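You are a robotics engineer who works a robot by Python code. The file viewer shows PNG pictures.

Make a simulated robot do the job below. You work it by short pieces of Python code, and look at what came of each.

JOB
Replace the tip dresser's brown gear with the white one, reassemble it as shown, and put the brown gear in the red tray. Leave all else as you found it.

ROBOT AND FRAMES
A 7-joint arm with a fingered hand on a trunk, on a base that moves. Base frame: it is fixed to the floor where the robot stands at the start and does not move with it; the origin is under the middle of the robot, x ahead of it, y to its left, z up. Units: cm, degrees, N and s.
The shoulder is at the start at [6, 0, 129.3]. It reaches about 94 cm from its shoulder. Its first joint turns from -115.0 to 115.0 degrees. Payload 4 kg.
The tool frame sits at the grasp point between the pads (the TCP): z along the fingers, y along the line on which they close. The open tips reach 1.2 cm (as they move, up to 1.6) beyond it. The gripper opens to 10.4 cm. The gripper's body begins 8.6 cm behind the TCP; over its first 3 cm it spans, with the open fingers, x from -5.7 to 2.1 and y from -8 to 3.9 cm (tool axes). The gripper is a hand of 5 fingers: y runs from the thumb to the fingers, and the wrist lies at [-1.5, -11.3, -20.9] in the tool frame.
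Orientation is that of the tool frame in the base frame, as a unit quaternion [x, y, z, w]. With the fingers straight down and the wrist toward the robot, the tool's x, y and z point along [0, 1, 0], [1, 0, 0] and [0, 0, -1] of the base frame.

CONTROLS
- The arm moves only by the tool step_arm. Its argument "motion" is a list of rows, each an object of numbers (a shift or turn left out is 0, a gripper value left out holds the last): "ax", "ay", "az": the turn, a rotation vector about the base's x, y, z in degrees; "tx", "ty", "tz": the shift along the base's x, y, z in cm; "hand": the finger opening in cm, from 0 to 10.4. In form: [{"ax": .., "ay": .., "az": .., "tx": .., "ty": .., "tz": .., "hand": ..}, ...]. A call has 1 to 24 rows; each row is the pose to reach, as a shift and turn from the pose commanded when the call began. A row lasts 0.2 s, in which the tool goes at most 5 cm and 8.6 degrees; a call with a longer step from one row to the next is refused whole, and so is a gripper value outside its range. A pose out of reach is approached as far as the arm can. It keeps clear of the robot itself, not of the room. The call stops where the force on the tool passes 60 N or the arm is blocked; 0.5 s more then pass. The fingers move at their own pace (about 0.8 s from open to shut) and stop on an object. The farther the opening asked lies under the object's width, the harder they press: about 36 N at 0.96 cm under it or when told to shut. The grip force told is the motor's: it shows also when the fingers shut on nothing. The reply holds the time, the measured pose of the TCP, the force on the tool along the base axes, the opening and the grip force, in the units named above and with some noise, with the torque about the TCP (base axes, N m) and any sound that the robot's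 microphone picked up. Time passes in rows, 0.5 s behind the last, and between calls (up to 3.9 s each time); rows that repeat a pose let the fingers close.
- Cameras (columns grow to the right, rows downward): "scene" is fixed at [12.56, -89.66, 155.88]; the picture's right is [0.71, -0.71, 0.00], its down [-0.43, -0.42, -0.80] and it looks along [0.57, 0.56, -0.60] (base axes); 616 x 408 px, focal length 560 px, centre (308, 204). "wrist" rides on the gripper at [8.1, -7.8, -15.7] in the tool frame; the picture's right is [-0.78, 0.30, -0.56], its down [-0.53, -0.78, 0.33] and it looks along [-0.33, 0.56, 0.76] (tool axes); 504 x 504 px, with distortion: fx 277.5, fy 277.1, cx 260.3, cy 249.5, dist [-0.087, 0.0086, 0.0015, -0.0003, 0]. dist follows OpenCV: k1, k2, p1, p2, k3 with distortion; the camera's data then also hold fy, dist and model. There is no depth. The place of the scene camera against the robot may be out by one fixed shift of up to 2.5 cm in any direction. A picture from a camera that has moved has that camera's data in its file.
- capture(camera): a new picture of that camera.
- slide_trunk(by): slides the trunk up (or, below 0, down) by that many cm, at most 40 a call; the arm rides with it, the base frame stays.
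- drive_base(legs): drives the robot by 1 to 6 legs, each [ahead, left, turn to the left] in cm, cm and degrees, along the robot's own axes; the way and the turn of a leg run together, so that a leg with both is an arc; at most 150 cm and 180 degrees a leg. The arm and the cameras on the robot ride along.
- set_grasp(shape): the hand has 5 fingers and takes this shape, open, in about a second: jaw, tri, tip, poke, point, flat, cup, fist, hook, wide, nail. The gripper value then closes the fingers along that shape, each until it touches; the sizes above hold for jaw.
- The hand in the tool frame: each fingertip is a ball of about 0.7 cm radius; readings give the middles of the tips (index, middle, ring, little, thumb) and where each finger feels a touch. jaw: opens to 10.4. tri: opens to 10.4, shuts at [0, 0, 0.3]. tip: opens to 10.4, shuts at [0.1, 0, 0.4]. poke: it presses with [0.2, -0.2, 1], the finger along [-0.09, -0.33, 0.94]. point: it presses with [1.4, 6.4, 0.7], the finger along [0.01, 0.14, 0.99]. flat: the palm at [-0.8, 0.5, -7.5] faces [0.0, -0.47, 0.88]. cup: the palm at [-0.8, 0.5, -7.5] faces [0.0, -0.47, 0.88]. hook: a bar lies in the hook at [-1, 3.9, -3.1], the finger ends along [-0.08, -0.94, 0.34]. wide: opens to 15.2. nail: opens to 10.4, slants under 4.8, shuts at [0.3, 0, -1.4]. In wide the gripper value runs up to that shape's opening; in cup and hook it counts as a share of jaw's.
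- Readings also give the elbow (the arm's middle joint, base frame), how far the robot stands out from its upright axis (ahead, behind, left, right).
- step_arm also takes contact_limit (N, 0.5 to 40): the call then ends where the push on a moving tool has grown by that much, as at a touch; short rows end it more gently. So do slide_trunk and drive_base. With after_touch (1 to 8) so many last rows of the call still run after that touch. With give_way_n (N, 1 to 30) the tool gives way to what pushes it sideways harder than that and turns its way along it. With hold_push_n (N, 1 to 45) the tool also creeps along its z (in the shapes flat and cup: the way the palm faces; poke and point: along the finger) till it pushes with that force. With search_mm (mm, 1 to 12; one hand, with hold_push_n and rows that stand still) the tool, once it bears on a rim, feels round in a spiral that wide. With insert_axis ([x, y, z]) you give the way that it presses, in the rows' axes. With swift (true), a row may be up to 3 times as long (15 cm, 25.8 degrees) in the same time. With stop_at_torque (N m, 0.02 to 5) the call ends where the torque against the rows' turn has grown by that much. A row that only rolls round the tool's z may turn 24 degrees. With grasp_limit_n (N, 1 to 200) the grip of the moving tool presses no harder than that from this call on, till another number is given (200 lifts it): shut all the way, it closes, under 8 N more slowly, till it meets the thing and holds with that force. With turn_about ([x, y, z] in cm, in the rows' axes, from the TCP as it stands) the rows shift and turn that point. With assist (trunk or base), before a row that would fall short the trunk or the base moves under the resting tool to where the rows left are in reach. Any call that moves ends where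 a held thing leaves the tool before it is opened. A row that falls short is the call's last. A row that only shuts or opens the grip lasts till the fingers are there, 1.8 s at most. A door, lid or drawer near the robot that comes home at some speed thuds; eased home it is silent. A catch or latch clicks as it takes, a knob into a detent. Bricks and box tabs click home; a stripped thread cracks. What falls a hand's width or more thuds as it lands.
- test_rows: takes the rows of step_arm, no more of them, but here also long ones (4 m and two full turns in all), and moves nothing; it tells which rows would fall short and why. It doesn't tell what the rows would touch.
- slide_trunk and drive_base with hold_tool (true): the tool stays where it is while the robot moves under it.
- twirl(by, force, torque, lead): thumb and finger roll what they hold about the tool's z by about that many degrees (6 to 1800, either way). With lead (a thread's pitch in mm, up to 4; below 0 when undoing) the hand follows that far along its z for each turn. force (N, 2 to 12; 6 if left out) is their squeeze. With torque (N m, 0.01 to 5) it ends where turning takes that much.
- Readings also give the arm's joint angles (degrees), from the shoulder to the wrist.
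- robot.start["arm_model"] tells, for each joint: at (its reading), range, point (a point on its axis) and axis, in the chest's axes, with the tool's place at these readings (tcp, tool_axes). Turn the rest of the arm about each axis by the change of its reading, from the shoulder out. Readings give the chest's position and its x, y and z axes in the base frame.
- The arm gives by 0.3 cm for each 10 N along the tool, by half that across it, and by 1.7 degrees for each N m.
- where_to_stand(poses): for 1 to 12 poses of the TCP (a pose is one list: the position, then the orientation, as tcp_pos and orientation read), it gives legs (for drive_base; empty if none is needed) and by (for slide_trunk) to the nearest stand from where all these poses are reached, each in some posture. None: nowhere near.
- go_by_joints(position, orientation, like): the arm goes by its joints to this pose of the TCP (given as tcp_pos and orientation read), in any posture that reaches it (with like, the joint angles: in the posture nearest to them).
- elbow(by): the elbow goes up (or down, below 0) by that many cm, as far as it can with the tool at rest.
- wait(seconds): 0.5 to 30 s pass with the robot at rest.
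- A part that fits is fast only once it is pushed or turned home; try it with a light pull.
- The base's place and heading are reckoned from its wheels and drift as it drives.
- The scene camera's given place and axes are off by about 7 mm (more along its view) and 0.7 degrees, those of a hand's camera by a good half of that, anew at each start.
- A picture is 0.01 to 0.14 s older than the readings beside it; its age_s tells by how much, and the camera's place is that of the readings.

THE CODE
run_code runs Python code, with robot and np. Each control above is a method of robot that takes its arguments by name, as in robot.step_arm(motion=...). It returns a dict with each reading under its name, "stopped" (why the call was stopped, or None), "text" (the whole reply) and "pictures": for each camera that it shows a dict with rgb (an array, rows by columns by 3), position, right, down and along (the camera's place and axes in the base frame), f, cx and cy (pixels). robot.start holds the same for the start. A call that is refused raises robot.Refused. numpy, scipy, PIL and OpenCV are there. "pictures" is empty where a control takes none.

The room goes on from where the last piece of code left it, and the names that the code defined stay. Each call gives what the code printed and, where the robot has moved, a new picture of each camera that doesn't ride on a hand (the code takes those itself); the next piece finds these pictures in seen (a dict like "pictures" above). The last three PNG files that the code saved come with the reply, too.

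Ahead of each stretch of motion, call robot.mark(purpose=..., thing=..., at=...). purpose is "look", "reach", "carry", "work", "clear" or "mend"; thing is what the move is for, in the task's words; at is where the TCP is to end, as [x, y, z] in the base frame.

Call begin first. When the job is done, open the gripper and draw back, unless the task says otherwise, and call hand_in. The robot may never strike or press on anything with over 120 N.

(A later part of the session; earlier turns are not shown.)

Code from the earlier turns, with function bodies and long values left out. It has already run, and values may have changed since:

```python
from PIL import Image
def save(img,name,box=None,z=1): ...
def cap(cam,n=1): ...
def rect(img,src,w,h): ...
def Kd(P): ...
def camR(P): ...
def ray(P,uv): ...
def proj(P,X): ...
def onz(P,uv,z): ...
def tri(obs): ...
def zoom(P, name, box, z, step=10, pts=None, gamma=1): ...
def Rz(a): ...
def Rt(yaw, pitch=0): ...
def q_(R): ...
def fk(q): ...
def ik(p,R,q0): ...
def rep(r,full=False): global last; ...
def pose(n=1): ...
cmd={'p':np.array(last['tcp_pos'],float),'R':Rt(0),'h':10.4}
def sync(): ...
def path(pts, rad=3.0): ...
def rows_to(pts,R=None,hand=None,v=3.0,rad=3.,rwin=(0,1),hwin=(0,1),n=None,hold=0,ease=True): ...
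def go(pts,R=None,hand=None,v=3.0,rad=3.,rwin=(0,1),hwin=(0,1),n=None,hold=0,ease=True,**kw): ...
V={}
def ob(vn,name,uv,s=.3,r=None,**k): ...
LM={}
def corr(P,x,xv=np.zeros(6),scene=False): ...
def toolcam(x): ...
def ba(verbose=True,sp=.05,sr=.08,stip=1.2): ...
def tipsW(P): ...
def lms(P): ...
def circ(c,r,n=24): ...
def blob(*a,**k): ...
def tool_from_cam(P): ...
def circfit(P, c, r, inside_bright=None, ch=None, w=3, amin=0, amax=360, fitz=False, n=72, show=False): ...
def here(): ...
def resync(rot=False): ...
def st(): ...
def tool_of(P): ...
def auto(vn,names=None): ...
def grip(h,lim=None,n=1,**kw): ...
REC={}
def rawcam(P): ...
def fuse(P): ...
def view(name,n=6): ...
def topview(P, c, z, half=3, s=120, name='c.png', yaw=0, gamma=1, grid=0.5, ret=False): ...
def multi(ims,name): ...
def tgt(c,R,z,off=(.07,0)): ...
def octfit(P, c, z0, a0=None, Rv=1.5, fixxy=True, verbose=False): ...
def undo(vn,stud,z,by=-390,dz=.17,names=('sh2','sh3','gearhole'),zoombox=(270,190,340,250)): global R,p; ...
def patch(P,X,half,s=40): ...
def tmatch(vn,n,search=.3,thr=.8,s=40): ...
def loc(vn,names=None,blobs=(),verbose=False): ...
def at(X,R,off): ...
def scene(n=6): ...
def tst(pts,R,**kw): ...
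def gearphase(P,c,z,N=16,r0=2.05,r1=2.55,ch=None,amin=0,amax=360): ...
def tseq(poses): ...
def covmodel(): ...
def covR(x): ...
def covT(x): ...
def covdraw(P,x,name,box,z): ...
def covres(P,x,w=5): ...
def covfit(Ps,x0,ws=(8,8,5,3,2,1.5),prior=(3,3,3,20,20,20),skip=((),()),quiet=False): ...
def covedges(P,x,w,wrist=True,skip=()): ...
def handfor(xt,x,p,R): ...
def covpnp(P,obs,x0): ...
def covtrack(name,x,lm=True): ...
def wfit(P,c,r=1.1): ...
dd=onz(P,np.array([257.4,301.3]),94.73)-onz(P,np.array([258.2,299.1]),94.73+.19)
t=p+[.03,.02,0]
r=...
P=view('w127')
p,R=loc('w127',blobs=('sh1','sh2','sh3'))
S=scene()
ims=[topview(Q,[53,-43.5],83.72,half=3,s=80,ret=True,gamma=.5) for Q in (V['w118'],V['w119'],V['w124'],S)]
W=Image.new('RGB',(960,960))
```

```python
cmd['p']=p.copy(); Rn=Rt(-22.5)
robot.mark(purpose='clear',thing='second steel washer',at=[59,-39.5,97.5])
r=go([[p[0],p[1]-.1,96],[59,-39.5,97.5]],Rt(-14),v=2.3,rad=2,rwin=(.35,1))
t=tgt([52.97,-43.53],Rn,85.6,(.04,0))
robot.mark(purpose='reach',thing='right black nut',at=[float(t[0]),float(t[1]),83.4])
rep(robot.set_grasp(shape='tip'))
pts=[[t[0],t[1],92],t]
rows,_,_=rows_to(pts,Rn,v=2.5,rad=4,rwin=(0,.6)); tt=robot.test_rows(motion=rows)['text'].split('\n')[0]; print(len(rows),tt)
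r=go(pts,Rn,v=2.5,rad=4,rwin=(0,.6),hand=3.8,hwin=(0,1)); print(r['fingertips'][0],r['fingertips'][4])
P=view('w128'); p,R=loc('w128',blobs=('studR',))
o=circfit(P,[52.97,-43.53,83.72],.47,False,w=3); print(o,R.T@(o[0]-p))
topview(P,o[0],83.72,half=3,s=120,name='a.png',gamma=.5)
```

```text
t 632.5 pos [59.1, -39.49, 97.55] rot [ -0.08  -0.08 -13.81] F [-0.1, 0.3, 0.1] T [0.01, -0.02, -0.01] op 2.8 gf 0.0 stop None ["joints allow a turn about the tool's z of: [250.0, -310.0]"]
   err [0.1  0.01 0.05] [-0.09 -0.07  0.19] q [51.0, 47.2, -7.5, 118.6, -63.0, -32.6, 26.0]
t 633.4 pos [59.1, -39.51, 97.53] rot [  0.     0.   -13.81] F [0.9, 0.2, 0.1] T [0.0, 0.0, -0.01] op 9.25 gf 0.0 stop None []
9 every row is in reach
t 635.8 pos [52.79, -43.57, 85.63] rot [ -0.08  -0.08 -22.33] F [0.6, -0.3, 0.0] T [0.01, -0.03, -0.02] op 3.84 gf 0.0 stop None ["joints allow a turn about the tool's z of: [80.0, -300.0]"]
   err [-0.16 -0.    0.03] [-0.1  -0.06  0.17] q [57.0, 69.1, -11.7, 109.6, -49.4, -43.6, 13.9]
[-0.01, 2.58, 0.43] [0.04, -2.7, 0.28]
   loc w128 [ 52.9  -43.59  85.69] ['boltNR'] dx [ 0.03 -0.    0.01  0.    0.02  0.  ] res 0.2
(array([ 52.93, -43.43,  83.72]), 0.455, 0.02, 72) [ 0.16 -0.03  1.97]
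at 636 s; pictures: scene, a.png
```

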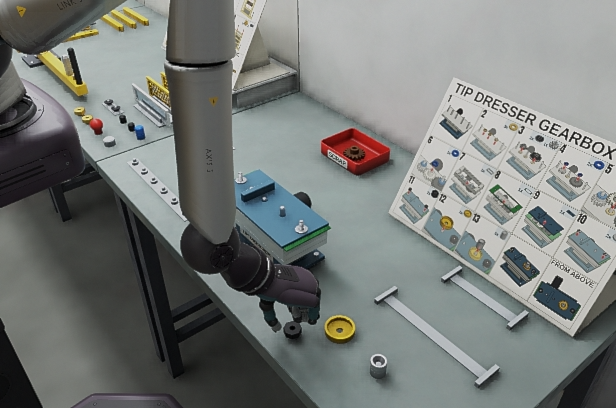

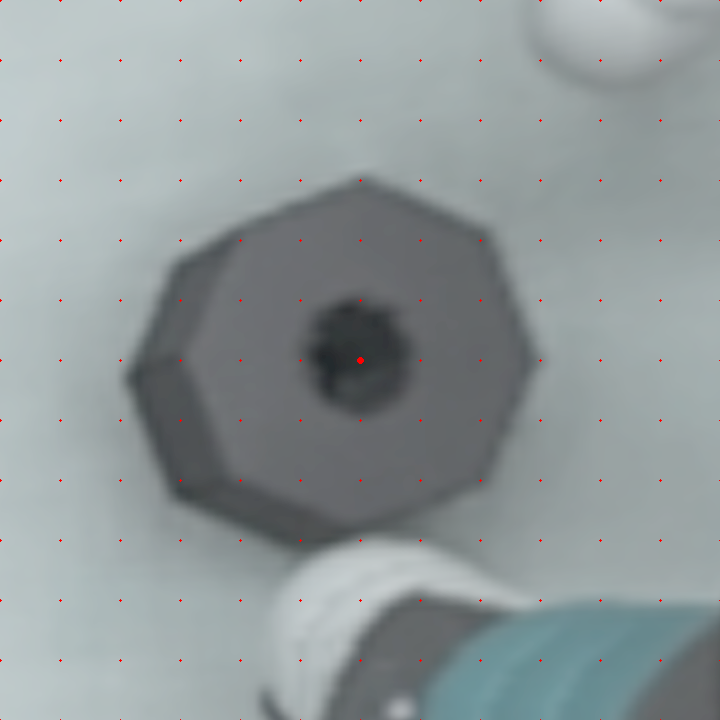

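```python
cmd['p']=p.copy(); t=tgt([52.96,-43.43],Rn,83.42,(.04,-.03))
r=go([[t[0],t[1],84.6],t],v=.7,rad=.4,contact_limit=3)
r=grip(1.5,8)
P=view('w129'); p,R=loc('w129',blobs=('studR',))
o=circfit(P,[52.96,-43.43,83.72],.47,False,w=3); print(o,R.T@(o[0]-p))
zoom(P,'a.png',(200,240,320,360),8,gamma=.5)
```

```text
t 637.4 pos [53.07, -43.29, 83.4] rot [  0.     0.   -22.75] F [0.2, 0.1, 0.1] T [-0.02, -0.02, 0.0] op 3.84 gf 0.0 stop None ["joints allow a turn about the tool's z of: [80.0, -300.0]"]
   err [ 0.1   0.19 -0.02] [ 0.    0.   -0.25] q [56.6, 73.0, -11.4, 107.5, -46.6, -44.5, 12.3]
t 639.1 pos [53.06, -43.31, 83.38] rot [  0.     0.   -22.75] F [0.5, -0.2, -0.4] T [0.01, 0.03, -0.02] op 2.05 gf 8.4 stop None ['mean force: [-0.06, 0.15, -0.07]', 'touch: [[0.11, 1.15, 0.42], -, -, -, [0.02, -1.51, 0.2]]', "joints allow a turn about the tool's z of: [80.0, -300.0]"]
   tips [[0.07, 1.75, 0.41], [-0.02, -2.14, 0.31]]
   loc w129 [ 53.06 -43.34  83.35] ['boltNR'] dx [-0.02 -0.04 -0.02  0.02 -0.02  0.01] res 0.3
(array([ 52.9 , -43.3 ,  83.72]), 0.45, 0.02, 71) [-0.03 -0.17 -0.37]
at 639 s; pictures: scene, a.png
```

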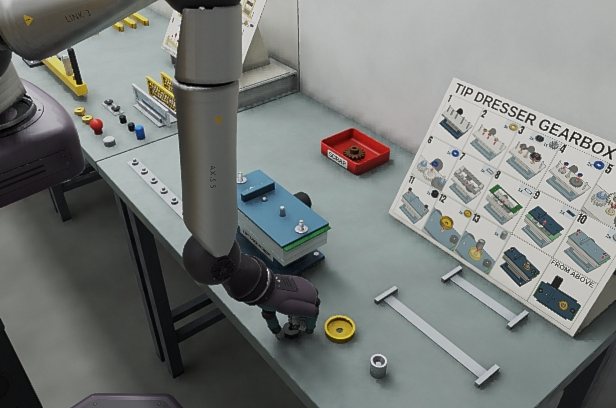

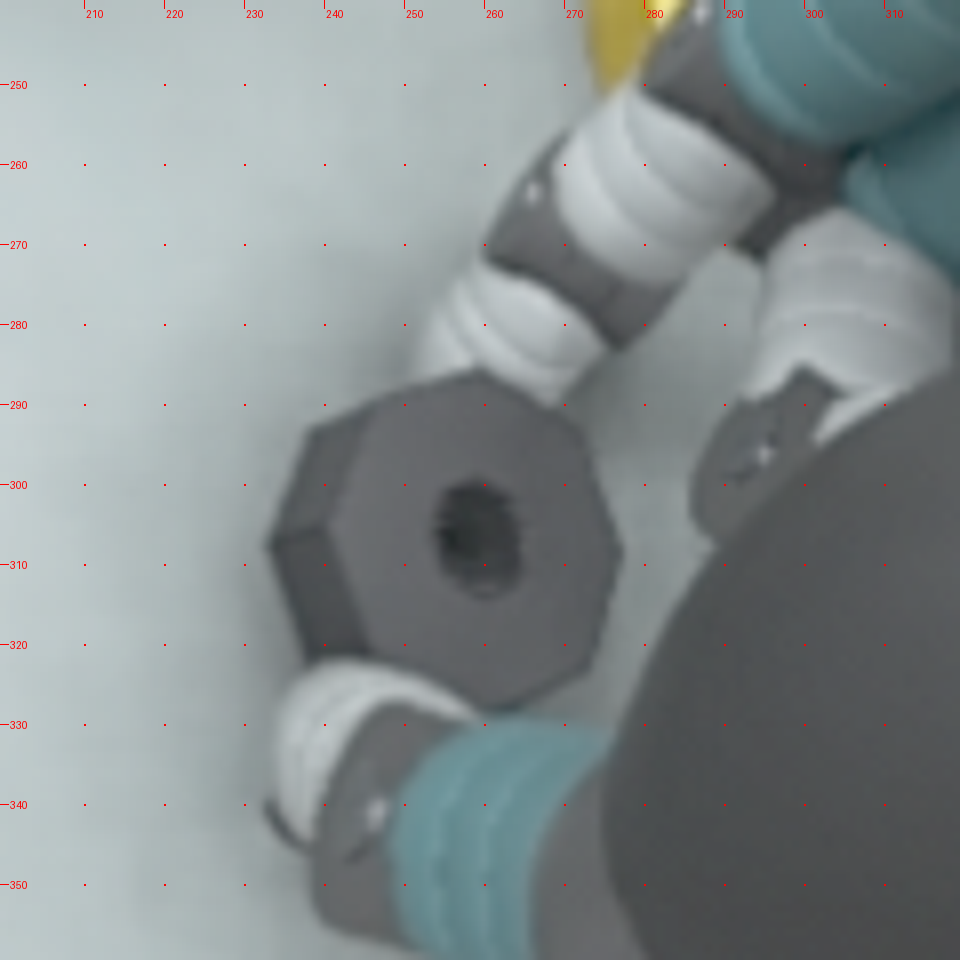

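```python
cmd['p']=p.copy(); NO=np.array([-.02,-.15,-.37])
t=at([63.88,-34.44,96.85],Rn,NO); print(t)
robot.mark(purpose='carry',thing='right black nut',at=[float(t[0]),float(t[1]),94.95])
pts=[[53.5,-43,96.5],[t[0]-1,t[1]-.8,98.2],[t[0],t[1],97.6],t]
rows,_,_=rows_to(pts,Rn,v=2.4,rad=4); tt=robot.test_rows(motion=rows)['text'].split('\n')[0]; print(len(rows),tt)
r=go(pts,Rn,v=2.4,rad=4); print(r['fingertips'][0],r['fingertips'][4])
P=view('w130'); p,R=loc('w130',blobs=('sh1','sh2','sh3')); c0=p+R@NO
o=circfit(P,c0,.46,False,w=3); print(o,R.T@(o[0]-p))
zoom(P,'a.png',(200,240,320,360),8,gamma=.5,pts=np.r_[proj(P,circ(LM['studR'],.3,10)),proj(P,circ([63.88,-34.44,93.02],1.1,20))])
S=scene(); zoom(S,'b.png',(265,180,335,250),14,step=0,gamma=.7)
```

```text
[ 64.03 -34.48  96.48]
16 every row is in reach
t 642.7 pos [63.81, -34.54, 96.53] rot [  0.     0.   -22.75] F [-0.3, 0.9, -0.9] T [0.01, 0.04, 0.01] op 2.01 gf 7.8 stop None ['touch: [[-0.01, 1.2, 0.32], -, -, -, [0.02, -1.53, 0.25]]', "joints allow a turn about the tool's z of: [230.0, -330.0]"]
   err [-0.22 -0.06  0.05] [ 0.    0.   -0.25] q [35.7, 48.4, -8.6, 121.5, -33.7, -30.5, 18.7]
[0.07, 1.75, 0.41] [-0.02, -2.14, 0.31]
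   loc w130 [ 63.89 -34.53  96.56] ['sh3', 'sh2'] dx [ 0.02 -0.05  0.02  0.03  0.01  0.  ] res 0.3
(array([ 63.71, -34.47,  96.93]), 0.459, 0.032, 71) [-0.02 -0.19 -0.37]
at 643 s; pictures: scene, a.png, b.png
```

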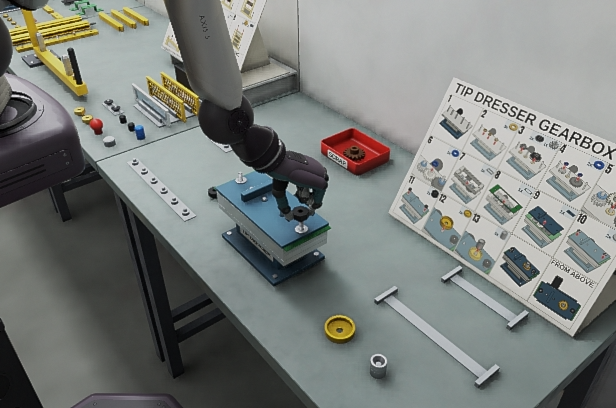

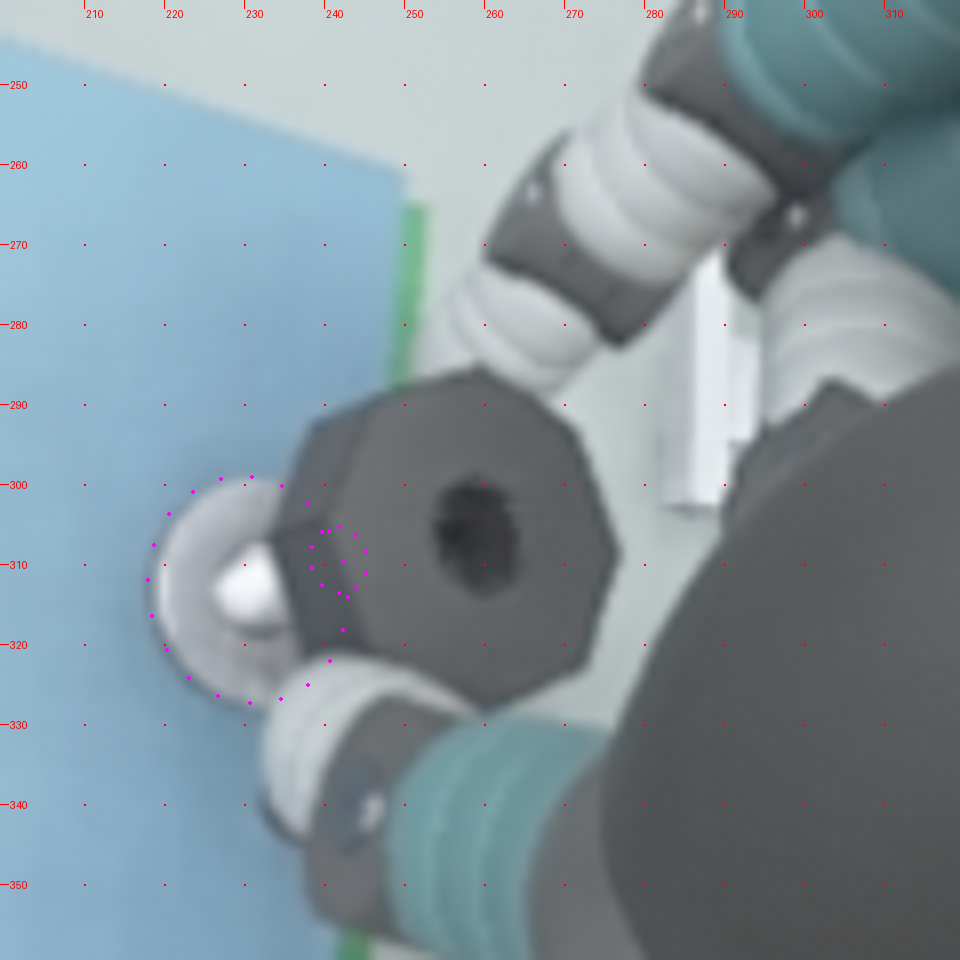

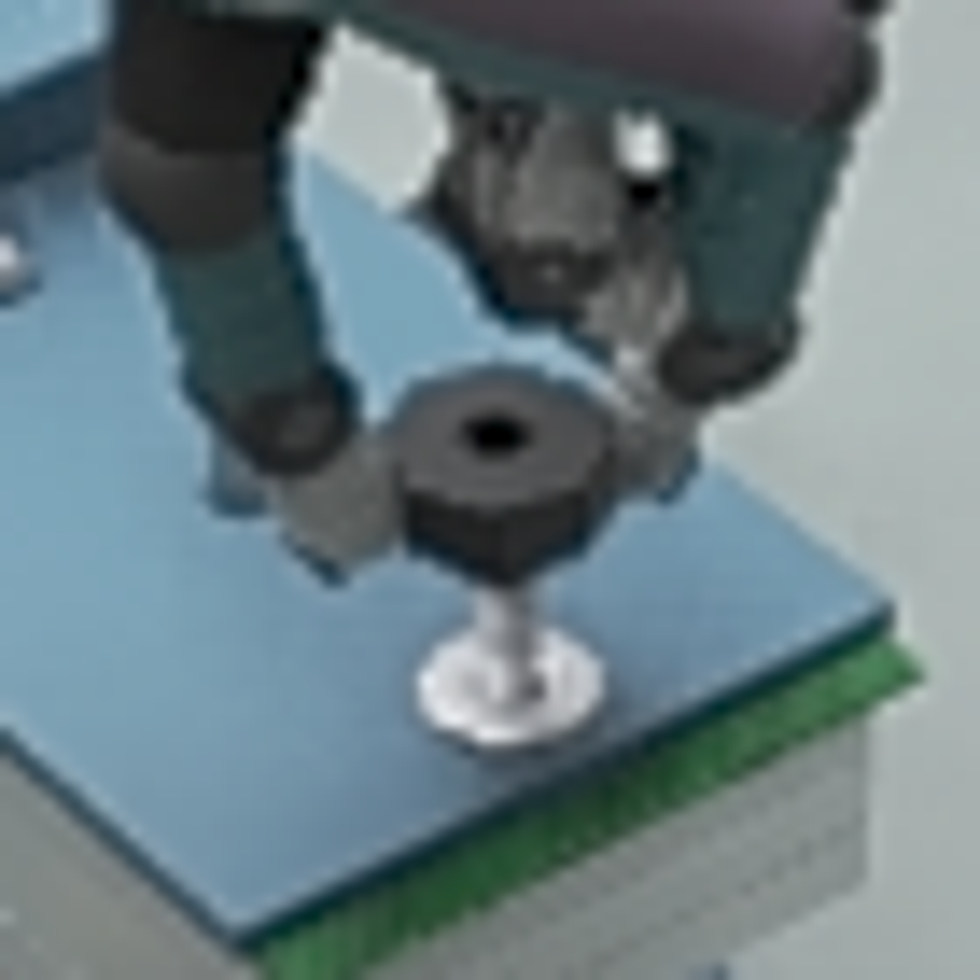

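```python
cmd['p']=p.copy()
t=p+[.15,.02,0]; t[2]=94.7
r=go([[t[0],t[1],96.25],t],v=.2,rad=.1,ease=False,contact_limit=3); print(r['fingertips'][0],r['fingertips'][4])
P=view('w131'); p,R=loc('w131',blobs=('sh1','sh2','sh3')); c0=p+R@NO
o=circfit(P,c0,.46,False,w=3); print(o,R.T@(o[0]-p))
zoom(P,'a.png',(200,240,320,360),8,gamma=.5,pts=np.r_[proj(P,circ(LM['studR'],.3,10)),proj(P,circ([63.88,-34.44,93.02],1.1,20))])
S=scene(); zoom(S,'b.png',(265,180,335,250),14,step=0,gamma=.7)
```

```text
t 644.5 pos [64.2, -34.36, 95.91] rot [  0.     0.   -22.75] F [-1.2, -0.6, 0.0] T [0.0, -0.01, 0.05] op 2.03 gf 8.2 stop stopped in row 6: the force on the tool changed by as much as was asked; the commanded pose now lies on the row's line, as far along as the tool got ['touch: [[-0.02, 1.2, 0.41], -, -, -, [-0.08, -1.56, 0.28]]', "joints allow a turn about the tool's z of: [230.0, -330.0]", "stopped in row 6: the force on the tool changed by as much as was asked; the commanded pose now lies on the row's line, as far along as the tool got"]
   err [0.16 0.15 1.21] [ 0.    0.   -0.25] q [35.1, 49.9, -8.8, 120.7, -32.6, -31.1, 18.2]
[0.07, 1.75, 0.41] [-0.02, -2.14, 0.31]
   loc w131 [ 64.15 -34.46  95.85] ['sh3', 'sh2'] dx [-0.01 -0.09 -0.01  0.04 -0.01  0.01] res 0.3
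(array([ 63.98, -34.38,  96.22]), 0.475, 0.026, 72) [-0.   -0.19 -0.37]
at 645 s; pictures: scene, a.png, b.png
```

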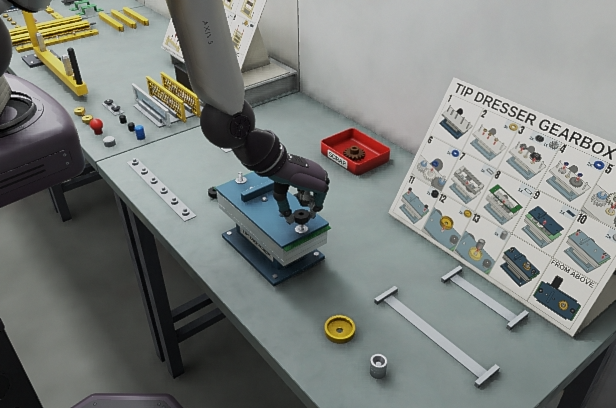

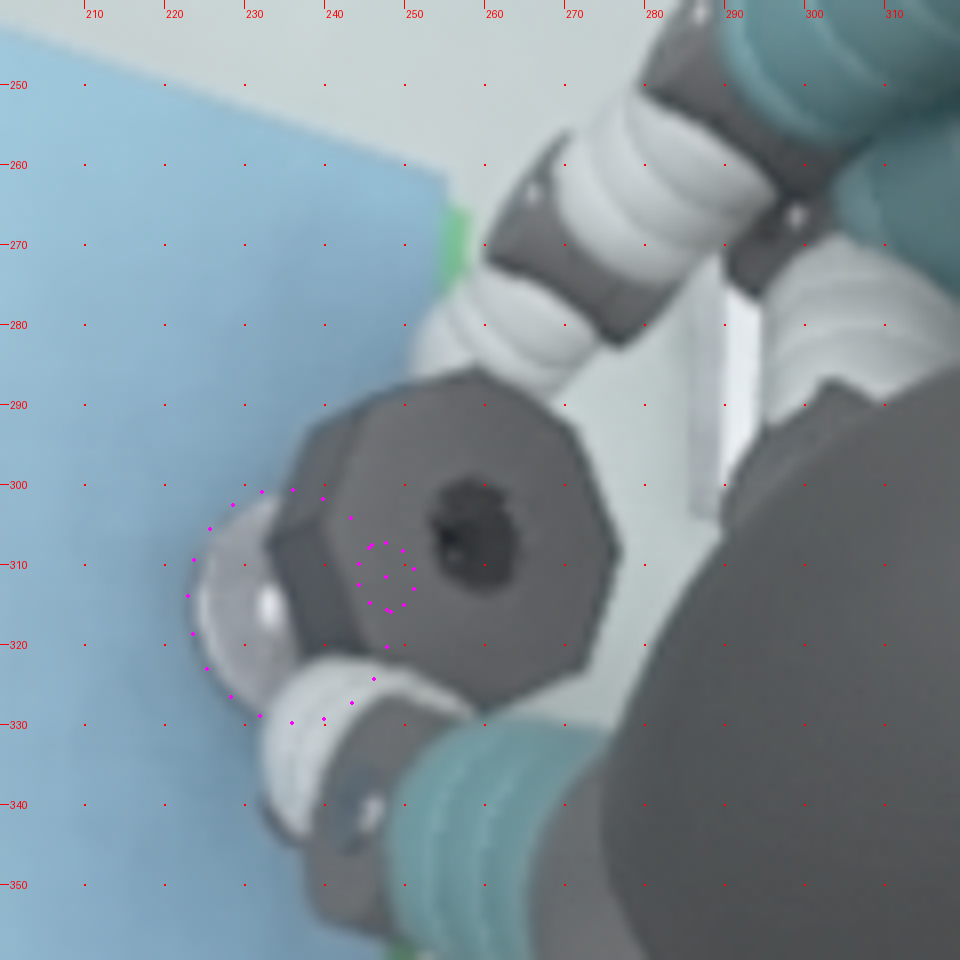

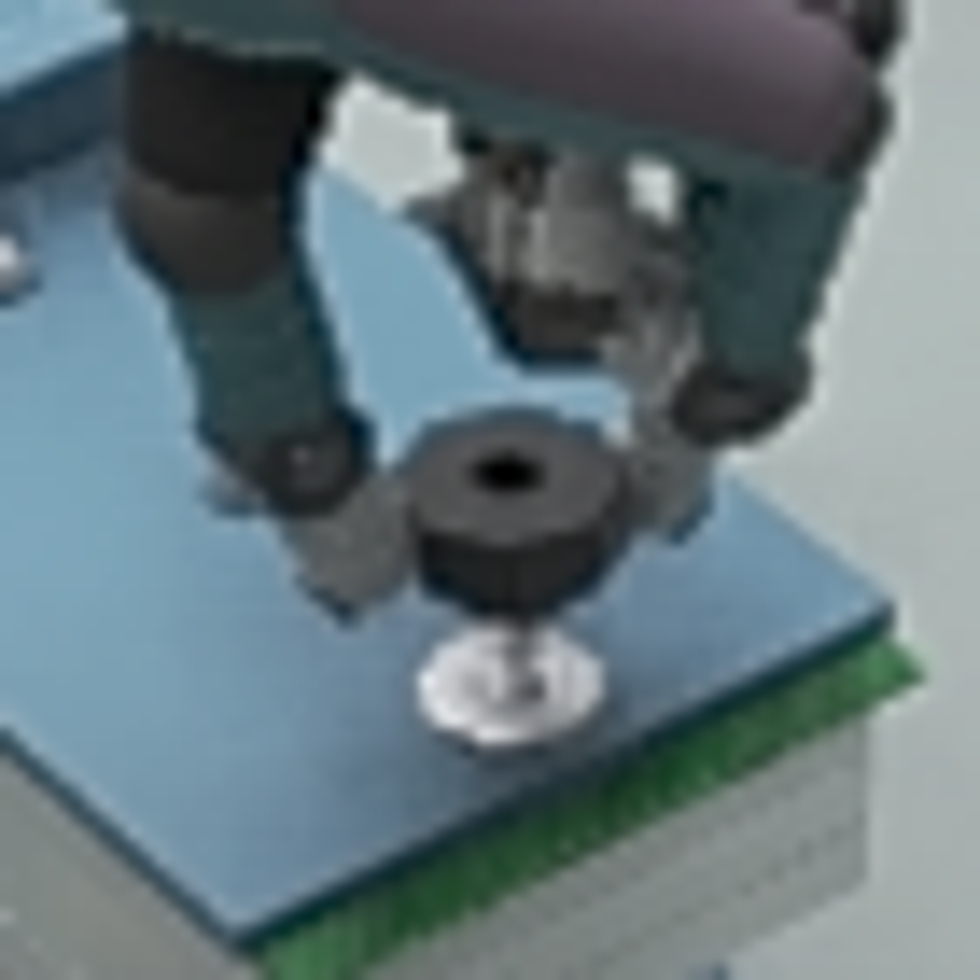

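```python
cmd['p']=p.copy()
t=p+[-.07,-.05,0]; t[2]=94.7
r=go([[t[0],t[1],p[2]+.02],t],v=.15,rad=.02,ease=False,contact_limit=3); print(r['fingertips'][0],r['fingertips'][4])
P=view('w132'); p,R=loc('w132',blobs=('sh1','sh2','sh3')); c0=p+R@NO
o=circfit(P,c0,.46,False,w=3); print(o,R.T@(o[0]-p))
zoom(P,'a.png',(200,240,320,360),8,gamma=.5,pts=np.r_[proj(P,circ(LM['studR'],.3,10)),proj(P,circ([63.88,-34.44,93.02],1.1,20))])
S=scene(); zoom(S,'b.png',(265,180,335,250),14,step=0,gamma=.7)
```

```text
t 647.1 pos [64.0, -34.46, 94.86] rot [  0.     0.   -22.75] F [1.4, 1.5, 0.5] T [0.0, -0.02, 0.01] op 2.02 gf 7.8 stop stopped in row 9: the force on the tool changed by as much as was asked; the commanded pose now lies on the row's line, as far along as the tool got ['touch: [[0.0, 1.21, 0.37], -, -, -, [0.1, -1.54, 0.34]]', "joints allow a turn about the tool's z of: [230.0, -330.0]", "stopped in row 9: the force on the tool changed by as much as was asked; the commanded pose now lies on the row's line, as far along as the tool got"]
   err [-0.08  0.05  0.16] [ 0.    0.   -0.25] q [35.1, 51.7, -9.0, 120.1, -32.0, -32.3, 17.6]
[0.07, 1.75, 0.41] [0.1, -2.15, 0.32]
   loc w132 [ 64.06 -34.54  94.86] ['sh3', 'sh2'] dx [-0.02 -0.1   0.01  0.04 -0.01  0.01] res 0.2
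(array([ 63.86, -34.4 ,  95.23]), 0.486, 0.018, 70) [ 0.05 -0.24 -0.37]
at 647 s; pictures: scene, a.png, b.png
```

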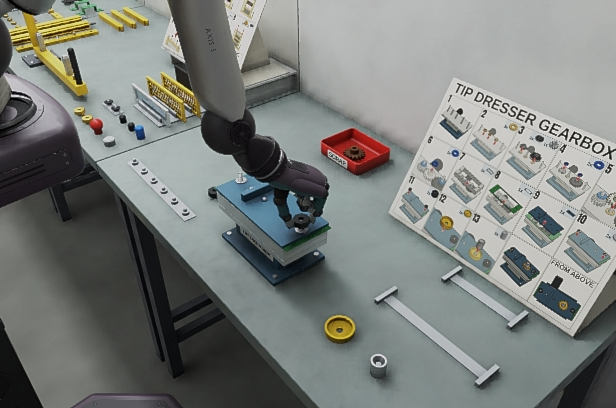

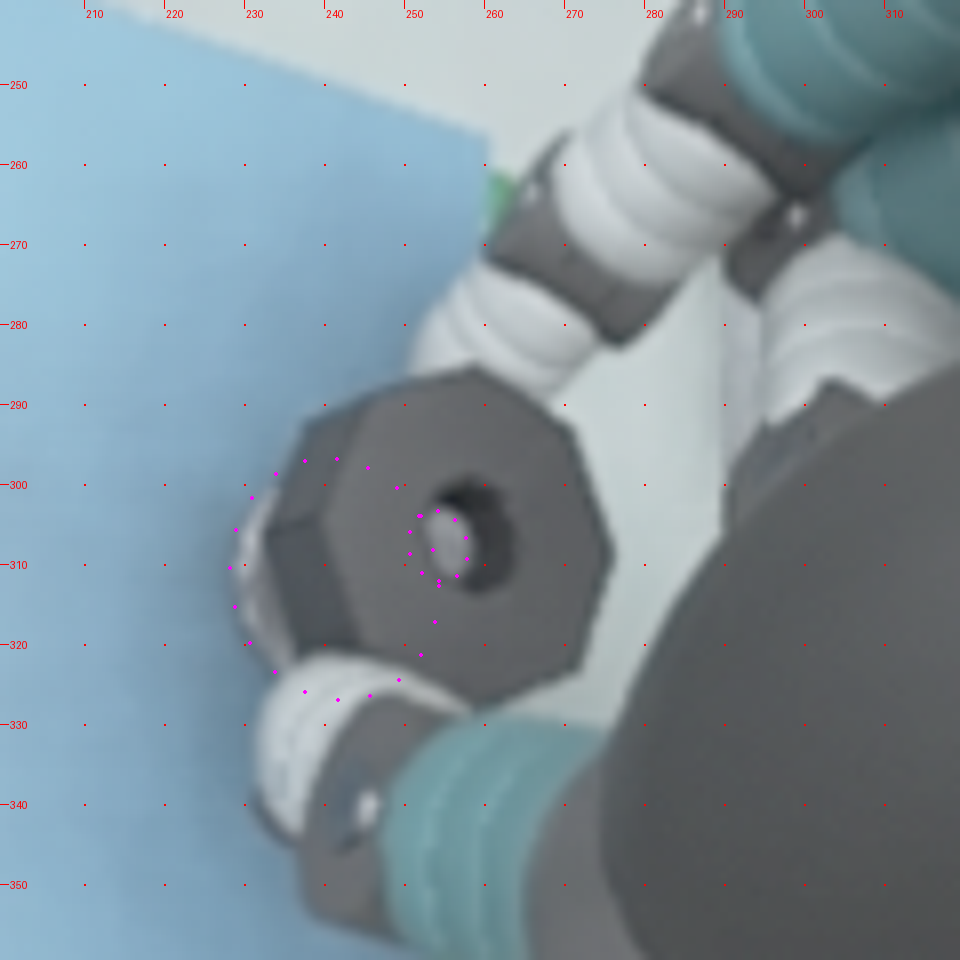

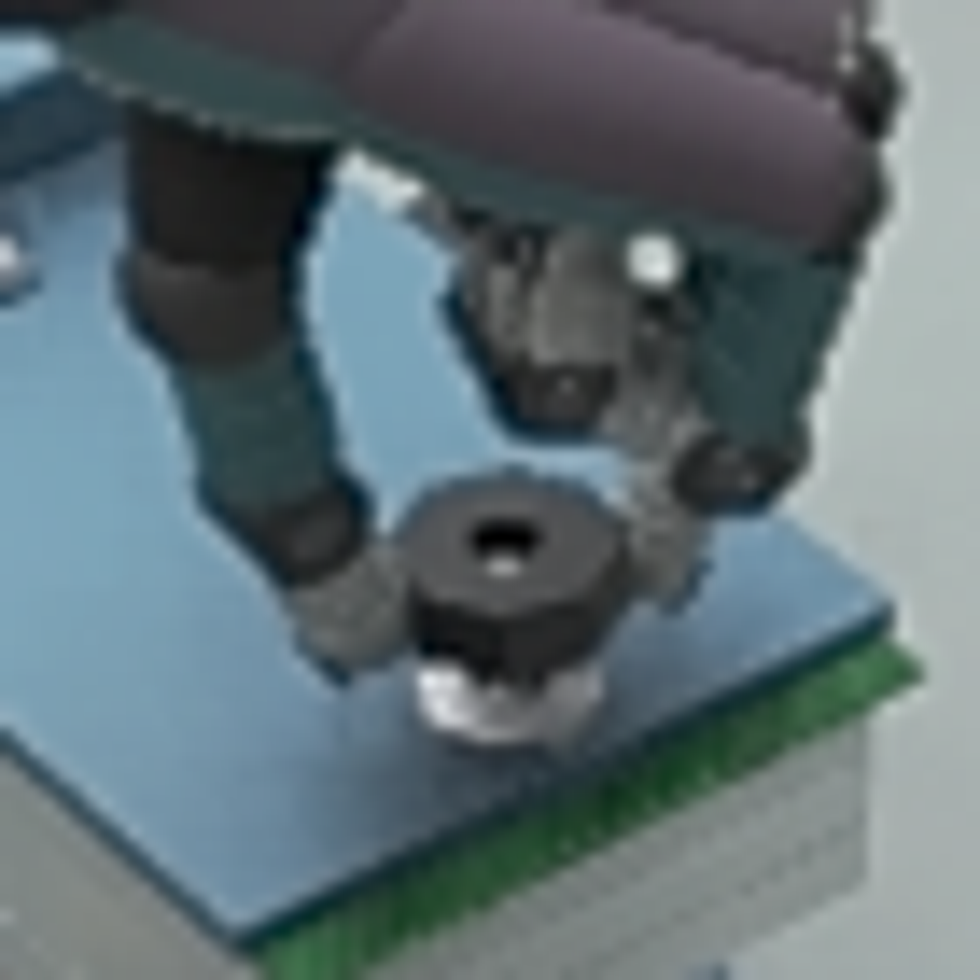

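```python
robot.mark(purpose='work',thing='right black nut',at=[63.88,-34.5,94.35])
print(octfit(V['w132'],LM['studR'],94.8))
r=rep(robot.twirl(by=200,force=8))
P=view('w133'); p,R=loc('w133',blobs=('sh1','sh2','sh3')); print(octfit(P,LM['studR'],94.8))
zoom(P,'a.png',(200,240,320,360),8,gamma=.5,pts=np.r_[proj(P,circ(LM['studR'],.3,10))])
```

```text
(np.float64(95.308), np.float64(-0.8), np.float64(1.469), np.float64(4.69))
t 659.9 pos [64.02, -34.47, 94.81] rot [  0.     0.   -22.75] F [1.1, -0.8, -0.1] T [0.03, -0.01, -0.05] op 2.57 gf 0.0 stop None ['fingers rolled: 205.0', 'strokes: 6']
   loc w133 [ 64.07 -34.55  94.81] ['sh3', 'sh2'] dx [-0.02 -0.1   0.01  0.04 -0.01  0.01] res 0.2
(np.float64(95.217), np.float64(1.3), np.float64(1.482), np.float64(4.23))
at 660 s; pictures: scene, a.png
```

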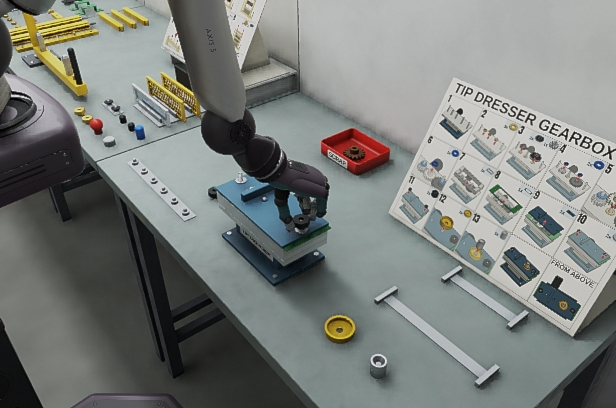

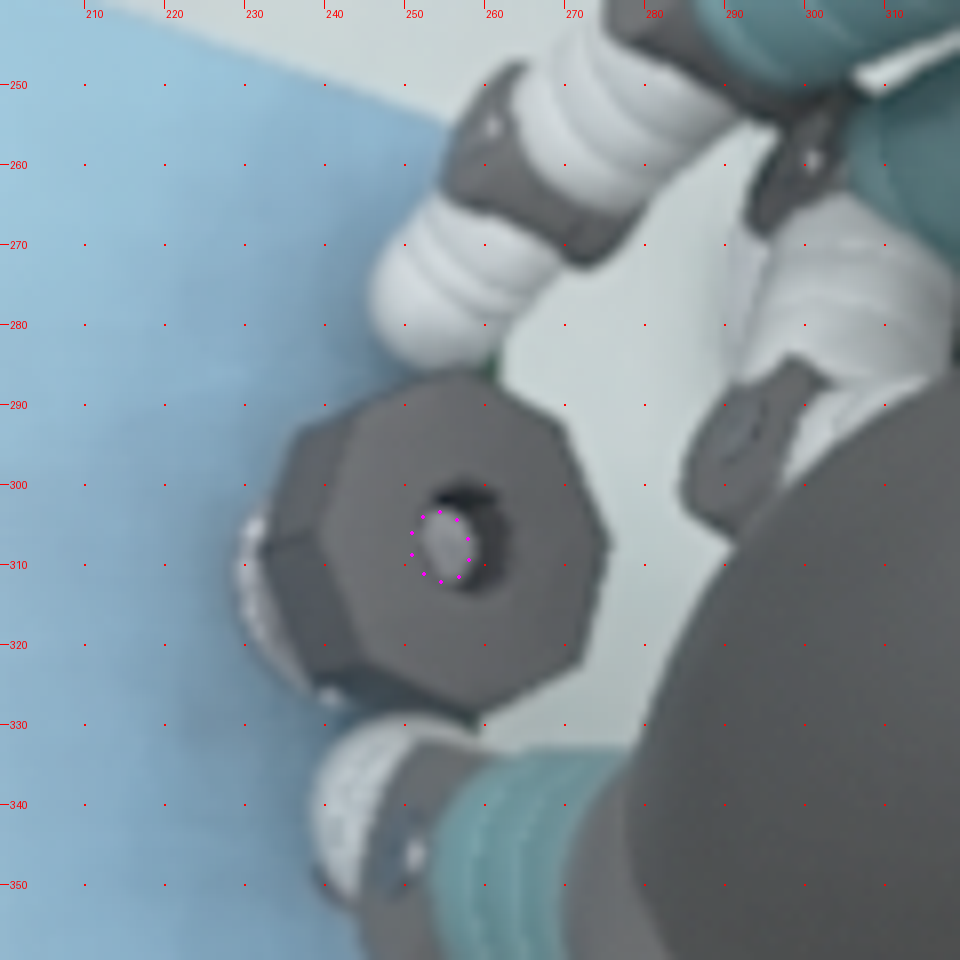

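```python
def screw(vn,stud,zt,by=390,z0=94.6,blobs=('sh1','sh2','sh3'),**kw):
    global p,R
    if zt:
        cmd['p']=p.copy(); t=tgt(LM[stud],cmd['R'],zt,(.05,-.03)); t[:2]=p[:2]+.75*(t[:2]-p[:2]); go(t,n=1)
    r=rep(robot.twirl(by=by,force=8,**kw))
    P=view(vn); p,R=loc(vn,blobs=blobs); o=octfit(P,LM[stud],z0); print('   nut',[float(v) for v in o])
    zoom(P,'a.png',(200,240,320,360),8,gamma=.5,pts=np.r_[proj(P,circ(LM[stud],.3,10))])
    return r,o
r,o=screw('w134','studR',94.65)
if o[0]<95.13: r,o=screw('w135','studR',94.45)
```

```text
t 660.9 pos [63.92, -34.64, 94.61] rot [  0.     0.   -22.75] F [-1.8, 0.2, 0.1] T [0.04, 0.0, 0.01] op 2.88 gf 0.0 stop None ["joints allow a turn about the tool's z of: [230.0, -330.0]"]
   err [-0.01 -0.13 -0.04] [ 0.    0.   -0.25] q [35.1, 52.1, -9.1, 120.2, -31.7, -32.7, 17.4]
t 683.4 pos [63.91, -34.64, 94.61] rot [  0.     0.   -22.75] F [0.1, -0.1, -0.1] T [0.04, 0.03, -0.02] op 2.67 gf 0.1 stop None ['mean force: [0.43, 0.03, 0.09]', 'fingers rolled: 392.0', 'strokes: 10']
   loc w134 [ 63.95 -34.53  94.63] ['sh3', 'sh2'] dx [ 0.03  0.03  0.01 -0.02  0.01 -0.01] res 0.2
   nut [94.959, -15.5, 1.516, 4.11]
t 684.0 pos [63.96, -34.51, 94.51] rot [  0.     0.   -22.75] F [0.5, 0.6, 0.0] T [-0.04, -0.02, 0.01] op 3.03 gf 0.1 stop None ["joints allow a turn about the tool's z of: [230.0, -330.0]"]
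   err [ 0.06 -0.    0.06] [ 0.    0.   -0.25] q [35.1, 52.3, -9.2, 120.1, -31.7, -32.9, 17.3]
t 706.6 pos [63.91, -34.5, 94.49] rot [  0.     0.   -22.75] F [-0.2, 0.0, -0.5] T [-0.02, 0.02, 0.0] op 3.03 gf 0.0 stop None ['mean force: [-0.42, -0.67, 0.08]', 'fingers rolled: 392.0', 'strokes: 10']
   loc w135 [ 63.87 -34.54  94.46] ['sh3', 'sh2'] dx [-0.07 -0.01  0.02  0.01 -0.03  0.  ] res 0.5
   nut [94.834, -0.8, 1.481, 4.25]
at 707 s; pictures: scene, a.png
```

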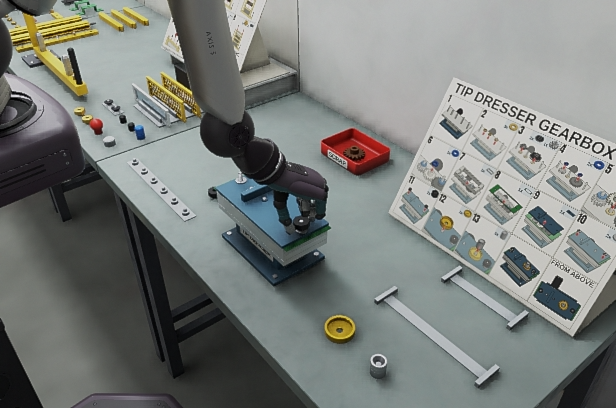

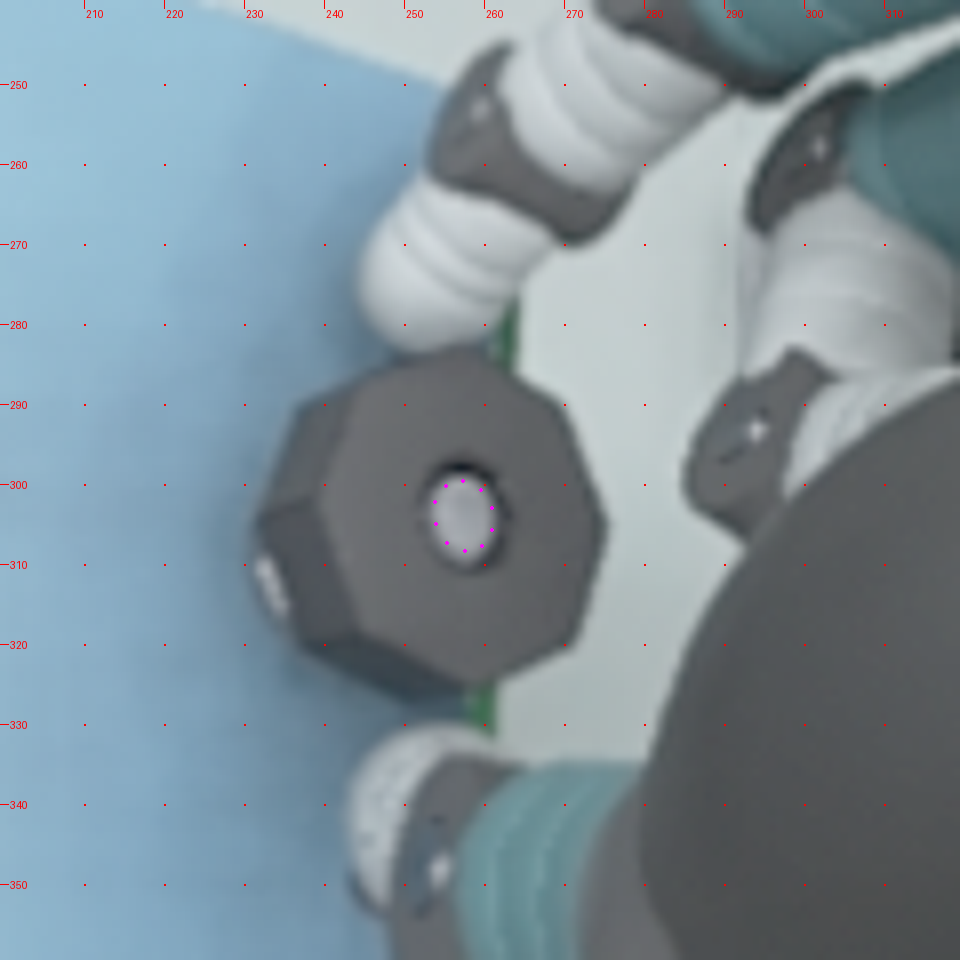

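```python
r,o=screw('w136','studR',None,by=360,torque=.12)
print(r['text'])
```

```text
t 729.1 pos [63.73, -34.42, 94.39] rot [ -0.08  -0.24 -23.26] F [-0.2, 0.2, 0.9] T [0.02, -0.02, 0.0] op 4.28 gf 0.0 stop the twist at the wrist rose to the torque asked for ['fingers rolled: 192.0', 'strokes: 5', 'stopped: the twist at the wrist rose to the torque asked for']
   loc w136 [ 63.72 -34.44  94.35] ['sh3', 'sh2'] dx [-0.04  0.    0.01 -0.   -0.02  0.  ] res 0.3
   nut [94.775, 9.1, 1.482, 4.09]
time: 729.1
tcp_pos: [63.73, -34.42, 94.39]
orientation: [0.835, 0.55, 0.001, 0.002]
ft_force: [-0.2, 0.2, 0.9]
wrist_torque: [0.02, -0.02, 0.0]
opening: 4.28
gripper_force: 0.0
shape: tip
fingertips: [[-0.05, 2.88, 0.41], [-0.89, -0.35, -4.75], [-2.48, -0.74, -5.46], [-3.59, -0.75, -6.2], [-0.06, -2.97, 0.26]]
joint angles: [34.9, 52.6, -9.3, 120.6, -30.6, -33.6, 16.8]
elbow: [52.05, -25.2, 149.75]
trunk travel left (down, up): [-86.5, 12.5]
robot x, y, heading: [23.17, -8.89, -0.2]
stands out: [45.6, 27.6, 27.6, 31.9]
chest position: [23.48, -9.16, 128.53]
chest axes: [[1.0, 0.0, -0.0012], [0.0, 1.0, 0.0004], [0.0012, -0.0004, 1.0]]
fingers rolled: 192.0
strokes: 5
stopped: the twist at the wrist rose to the torque asked for
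at 729 s; pictures: scene, a.png
```

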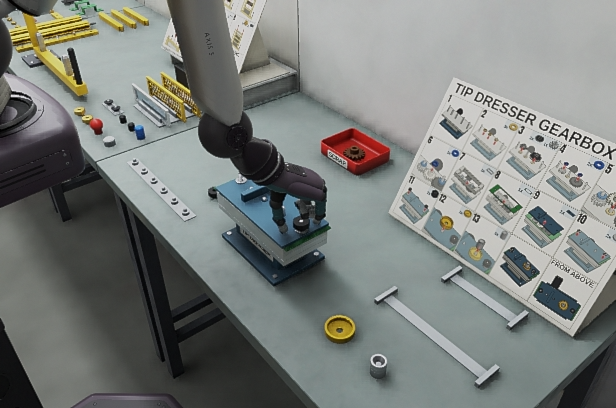

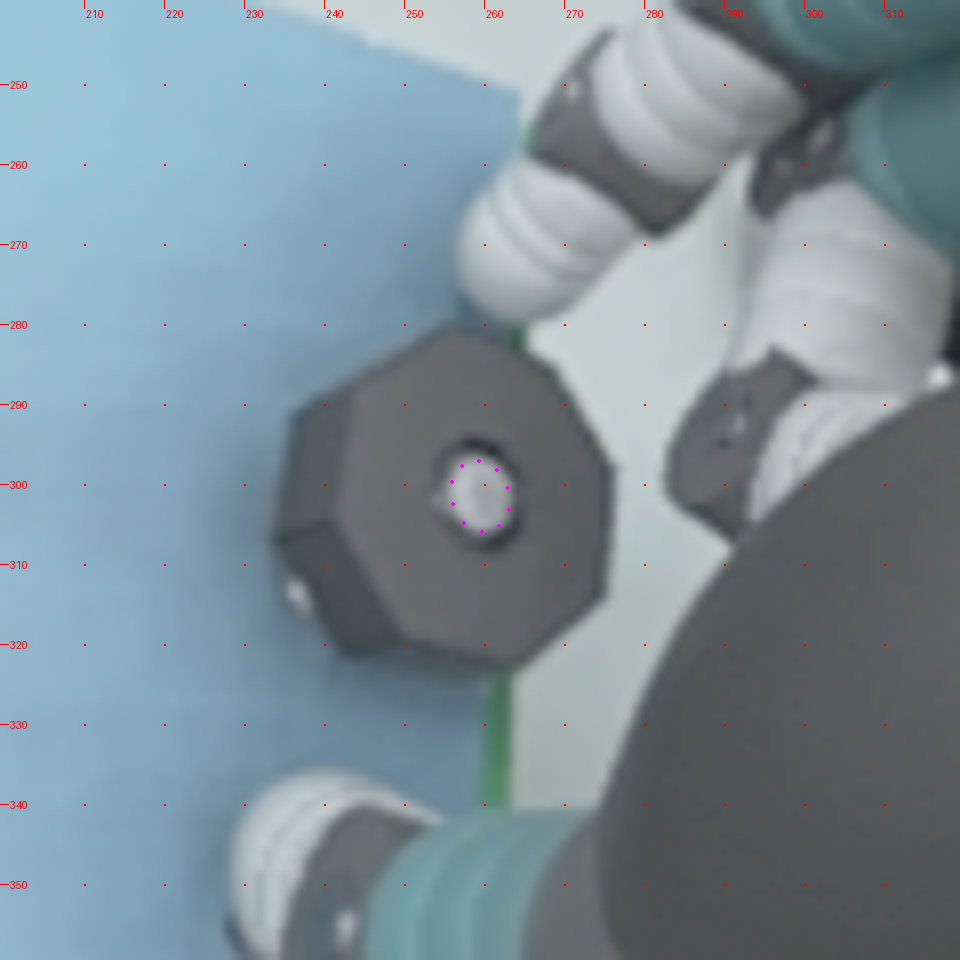

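```python
for v in ('w106','w67','w85','w117'):
    o=circfit(V[v],[67.5,-3.3,83.72],.46,False,w=3); print(v,o[0],[float(a) for a in octfit(V[v],o[0],83.5)])
o=circfit(V['w106'],[67.5,-3.3,83.72],.46,False,w=3); ang=float(octfit(V['w106'],o[0],83.5)[1])
yaw=((ang-22.5)+30)%45-30; print(yaw)
topview(V['w106'],o[0],83.72,half=3,s=120,name='b.png',gamma=.5)
Rn=Rt(yaw); t=tgt(o[0],Rn,85.6,(.04,0))
cmd['p']=p.copy(); cmd['R']=R.copy()
robot.mark(purpose='reach',thing='left black nut',at=[float(t[0]),float(t[1]),83.4])
pts=[[p[0],p[1],98],[t[0],t[1]-.5,98],[t[0],t[1],89],t]
rows,_,_=rows_to(pts,Rn,v=3.4,rad=3.5,rwin=(.15,.7)); tt=robot.test_rows(motion=rows)['text'].split('\n')[0]; print(len(rows),tt)
r=go(pts,Rn,v=3.4,rad=3.5,rwin=(.15,.7),hand=3.8,hwin=(.3,1)); print(r['fingertips'][0],r['fingertips'][4])
P=view('w137'); p,R=loc('w137',blobs=())
o=circfit(P,o[0],.47,False,w=3); print(o,R.T@(o[0]-p),[float(a) for a in octfit(P,o[0],83.5)])
topview(P,o[0],83.72,half=3,s=120,name='a.png',gamma=.5)
```

```text
w106 [67.51 -3.21 83.72] [83.692, -14.2, 1.488, 4.52]
w67 [67.48 -3.18 83.72] [83.726, -16.7, 1.491, 4.43]
w85 [67.46 -3.18 83.72] [83.749, -18.9, 1.485, 4.55]
w117 [67.92 -3.06 83.72] [82.661, 25.8, 1.259, 2.38]
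8.299999999999997
18 every row is in reach
t 734.0 pos [67.56, -3.33, 85.66] rot [ 0.41 -0.24  8.19] F [0.0, -0.1, -0.4] T [-0.02, 0.02, -0.01] op 3.88 gf 0.0 stop None ["joints allow a turn about the tool's z of: [340.0, -330.0]"]
   err [ 0.04 -0.08  0.06] [ 0.42 -0.21 -0.11] q [-6.8, 68.6, -1.5, 120.3, -3.5, -46.3, 1.8]
[0.03, 2.57, 0.45] [-0.04, -2.71, 0.21]
   loc w137 [67.66 -3.3  85.69] ['boltNL', 'stripNR', 'stripFR', 'qNR', 'qFR'] dx [-0.01  0.05 -0.02 -0.03 -0.01 -0.04] res 0.6
(array([67.48, -3.14, 83.72]), 0.446, 0.02, 72) [ 0.17 -0.17  1.97] [83.817, -22.1, 1.47, 4.03]
at 734 s; pictures: scene, b.png, a.png
```

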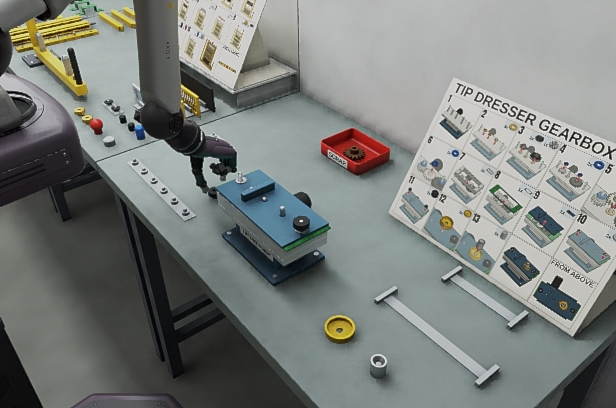

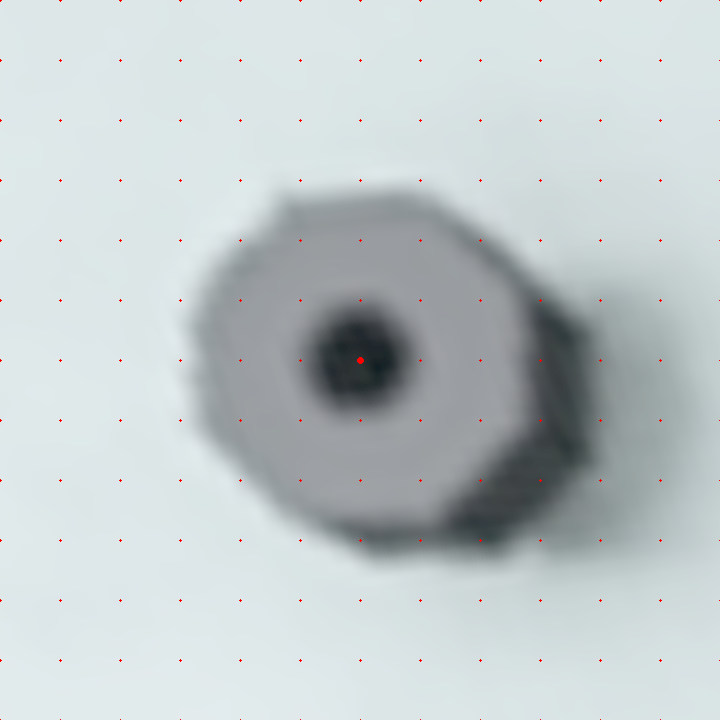

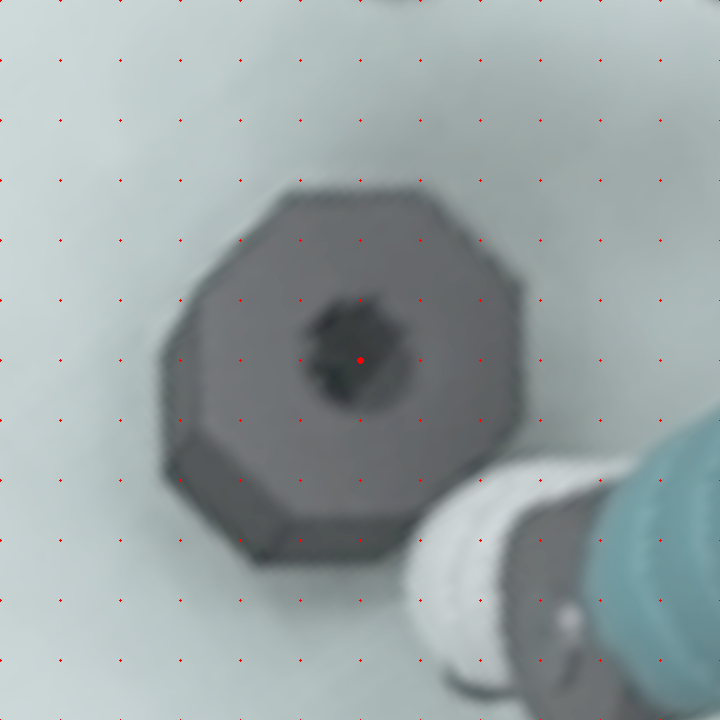

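```python
Rn=Rt(0); cmd['p']=p.copy(); cmd['R']=R.copy(); t=tgt([67.52,-3.16],Rn,83.42,(.04,-.03)); t[:2]=p[:2]+.75*(t[:2]-p[:2])
r=go([[t[0],t[1],84.7],t],Rn,v=.7,rad=.4,rwin=(0,.6),contact_limit=3)
r=grip(1.5,8)
P=view('w138'); p,R=loc('w138')
o=circfit(P,[67.5,-3.16,83.72],.47,False,w=3); print(o,R.T@(o[0]-p)); NO=R.T@(o[0]-p)
zoom(P,'a.png',(200,240,320,360),8,gamma=.5)
```

```text
t 735.7 pos [67.44, -3.18, 83.5] rot [-0.16  0.32  0.  ] F [0.3, -0.1, 0.8] T [0.0, 0.01, 0.01] op 3.88 gf 0.0 stop None ["joints allow a turn about the tool's z of: [330.0, -340.0]"]
   err [-0.14  0.04  0.08] [-0.16  0.32  0.  ] q [-10.8, 73.1, -1.3, 117.4, 7.2, -46.9, 4.2]
t 737.0 pos [67.42, -3.17, 83.49] rot [-0.16  0.32  0.  ] F [-0.6, 0.2, 0.2] T [0.02, -0.01, 0.02] op 2.6 gf 8.2 stop None ['mean force: [-0.2, 0.0, -0.42]', 'touch: [[-0.01, 1.41, 0.27], -, -, -, [0.05, -1.32, 0.36]]', "joints allow a turn about the tool's z of: [330.0, -340.0]"]
   tips [[-0.01, 1.89, 0.32], [0.0, -1.87, 0.26]]
   loc w138 [67.47 -3.09 83.39] ['stripFR', 'qNR', 'qFR'] dx [ 0.03  0.13 -0.05 -0.05  0.   -0.04] res 0.5
(array([67.55, -3.13, 83.72]), 0.443, 0.019, 69) [-0.04  0.08 -0.33]
at 737 s; pictures: scene, a.png
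```

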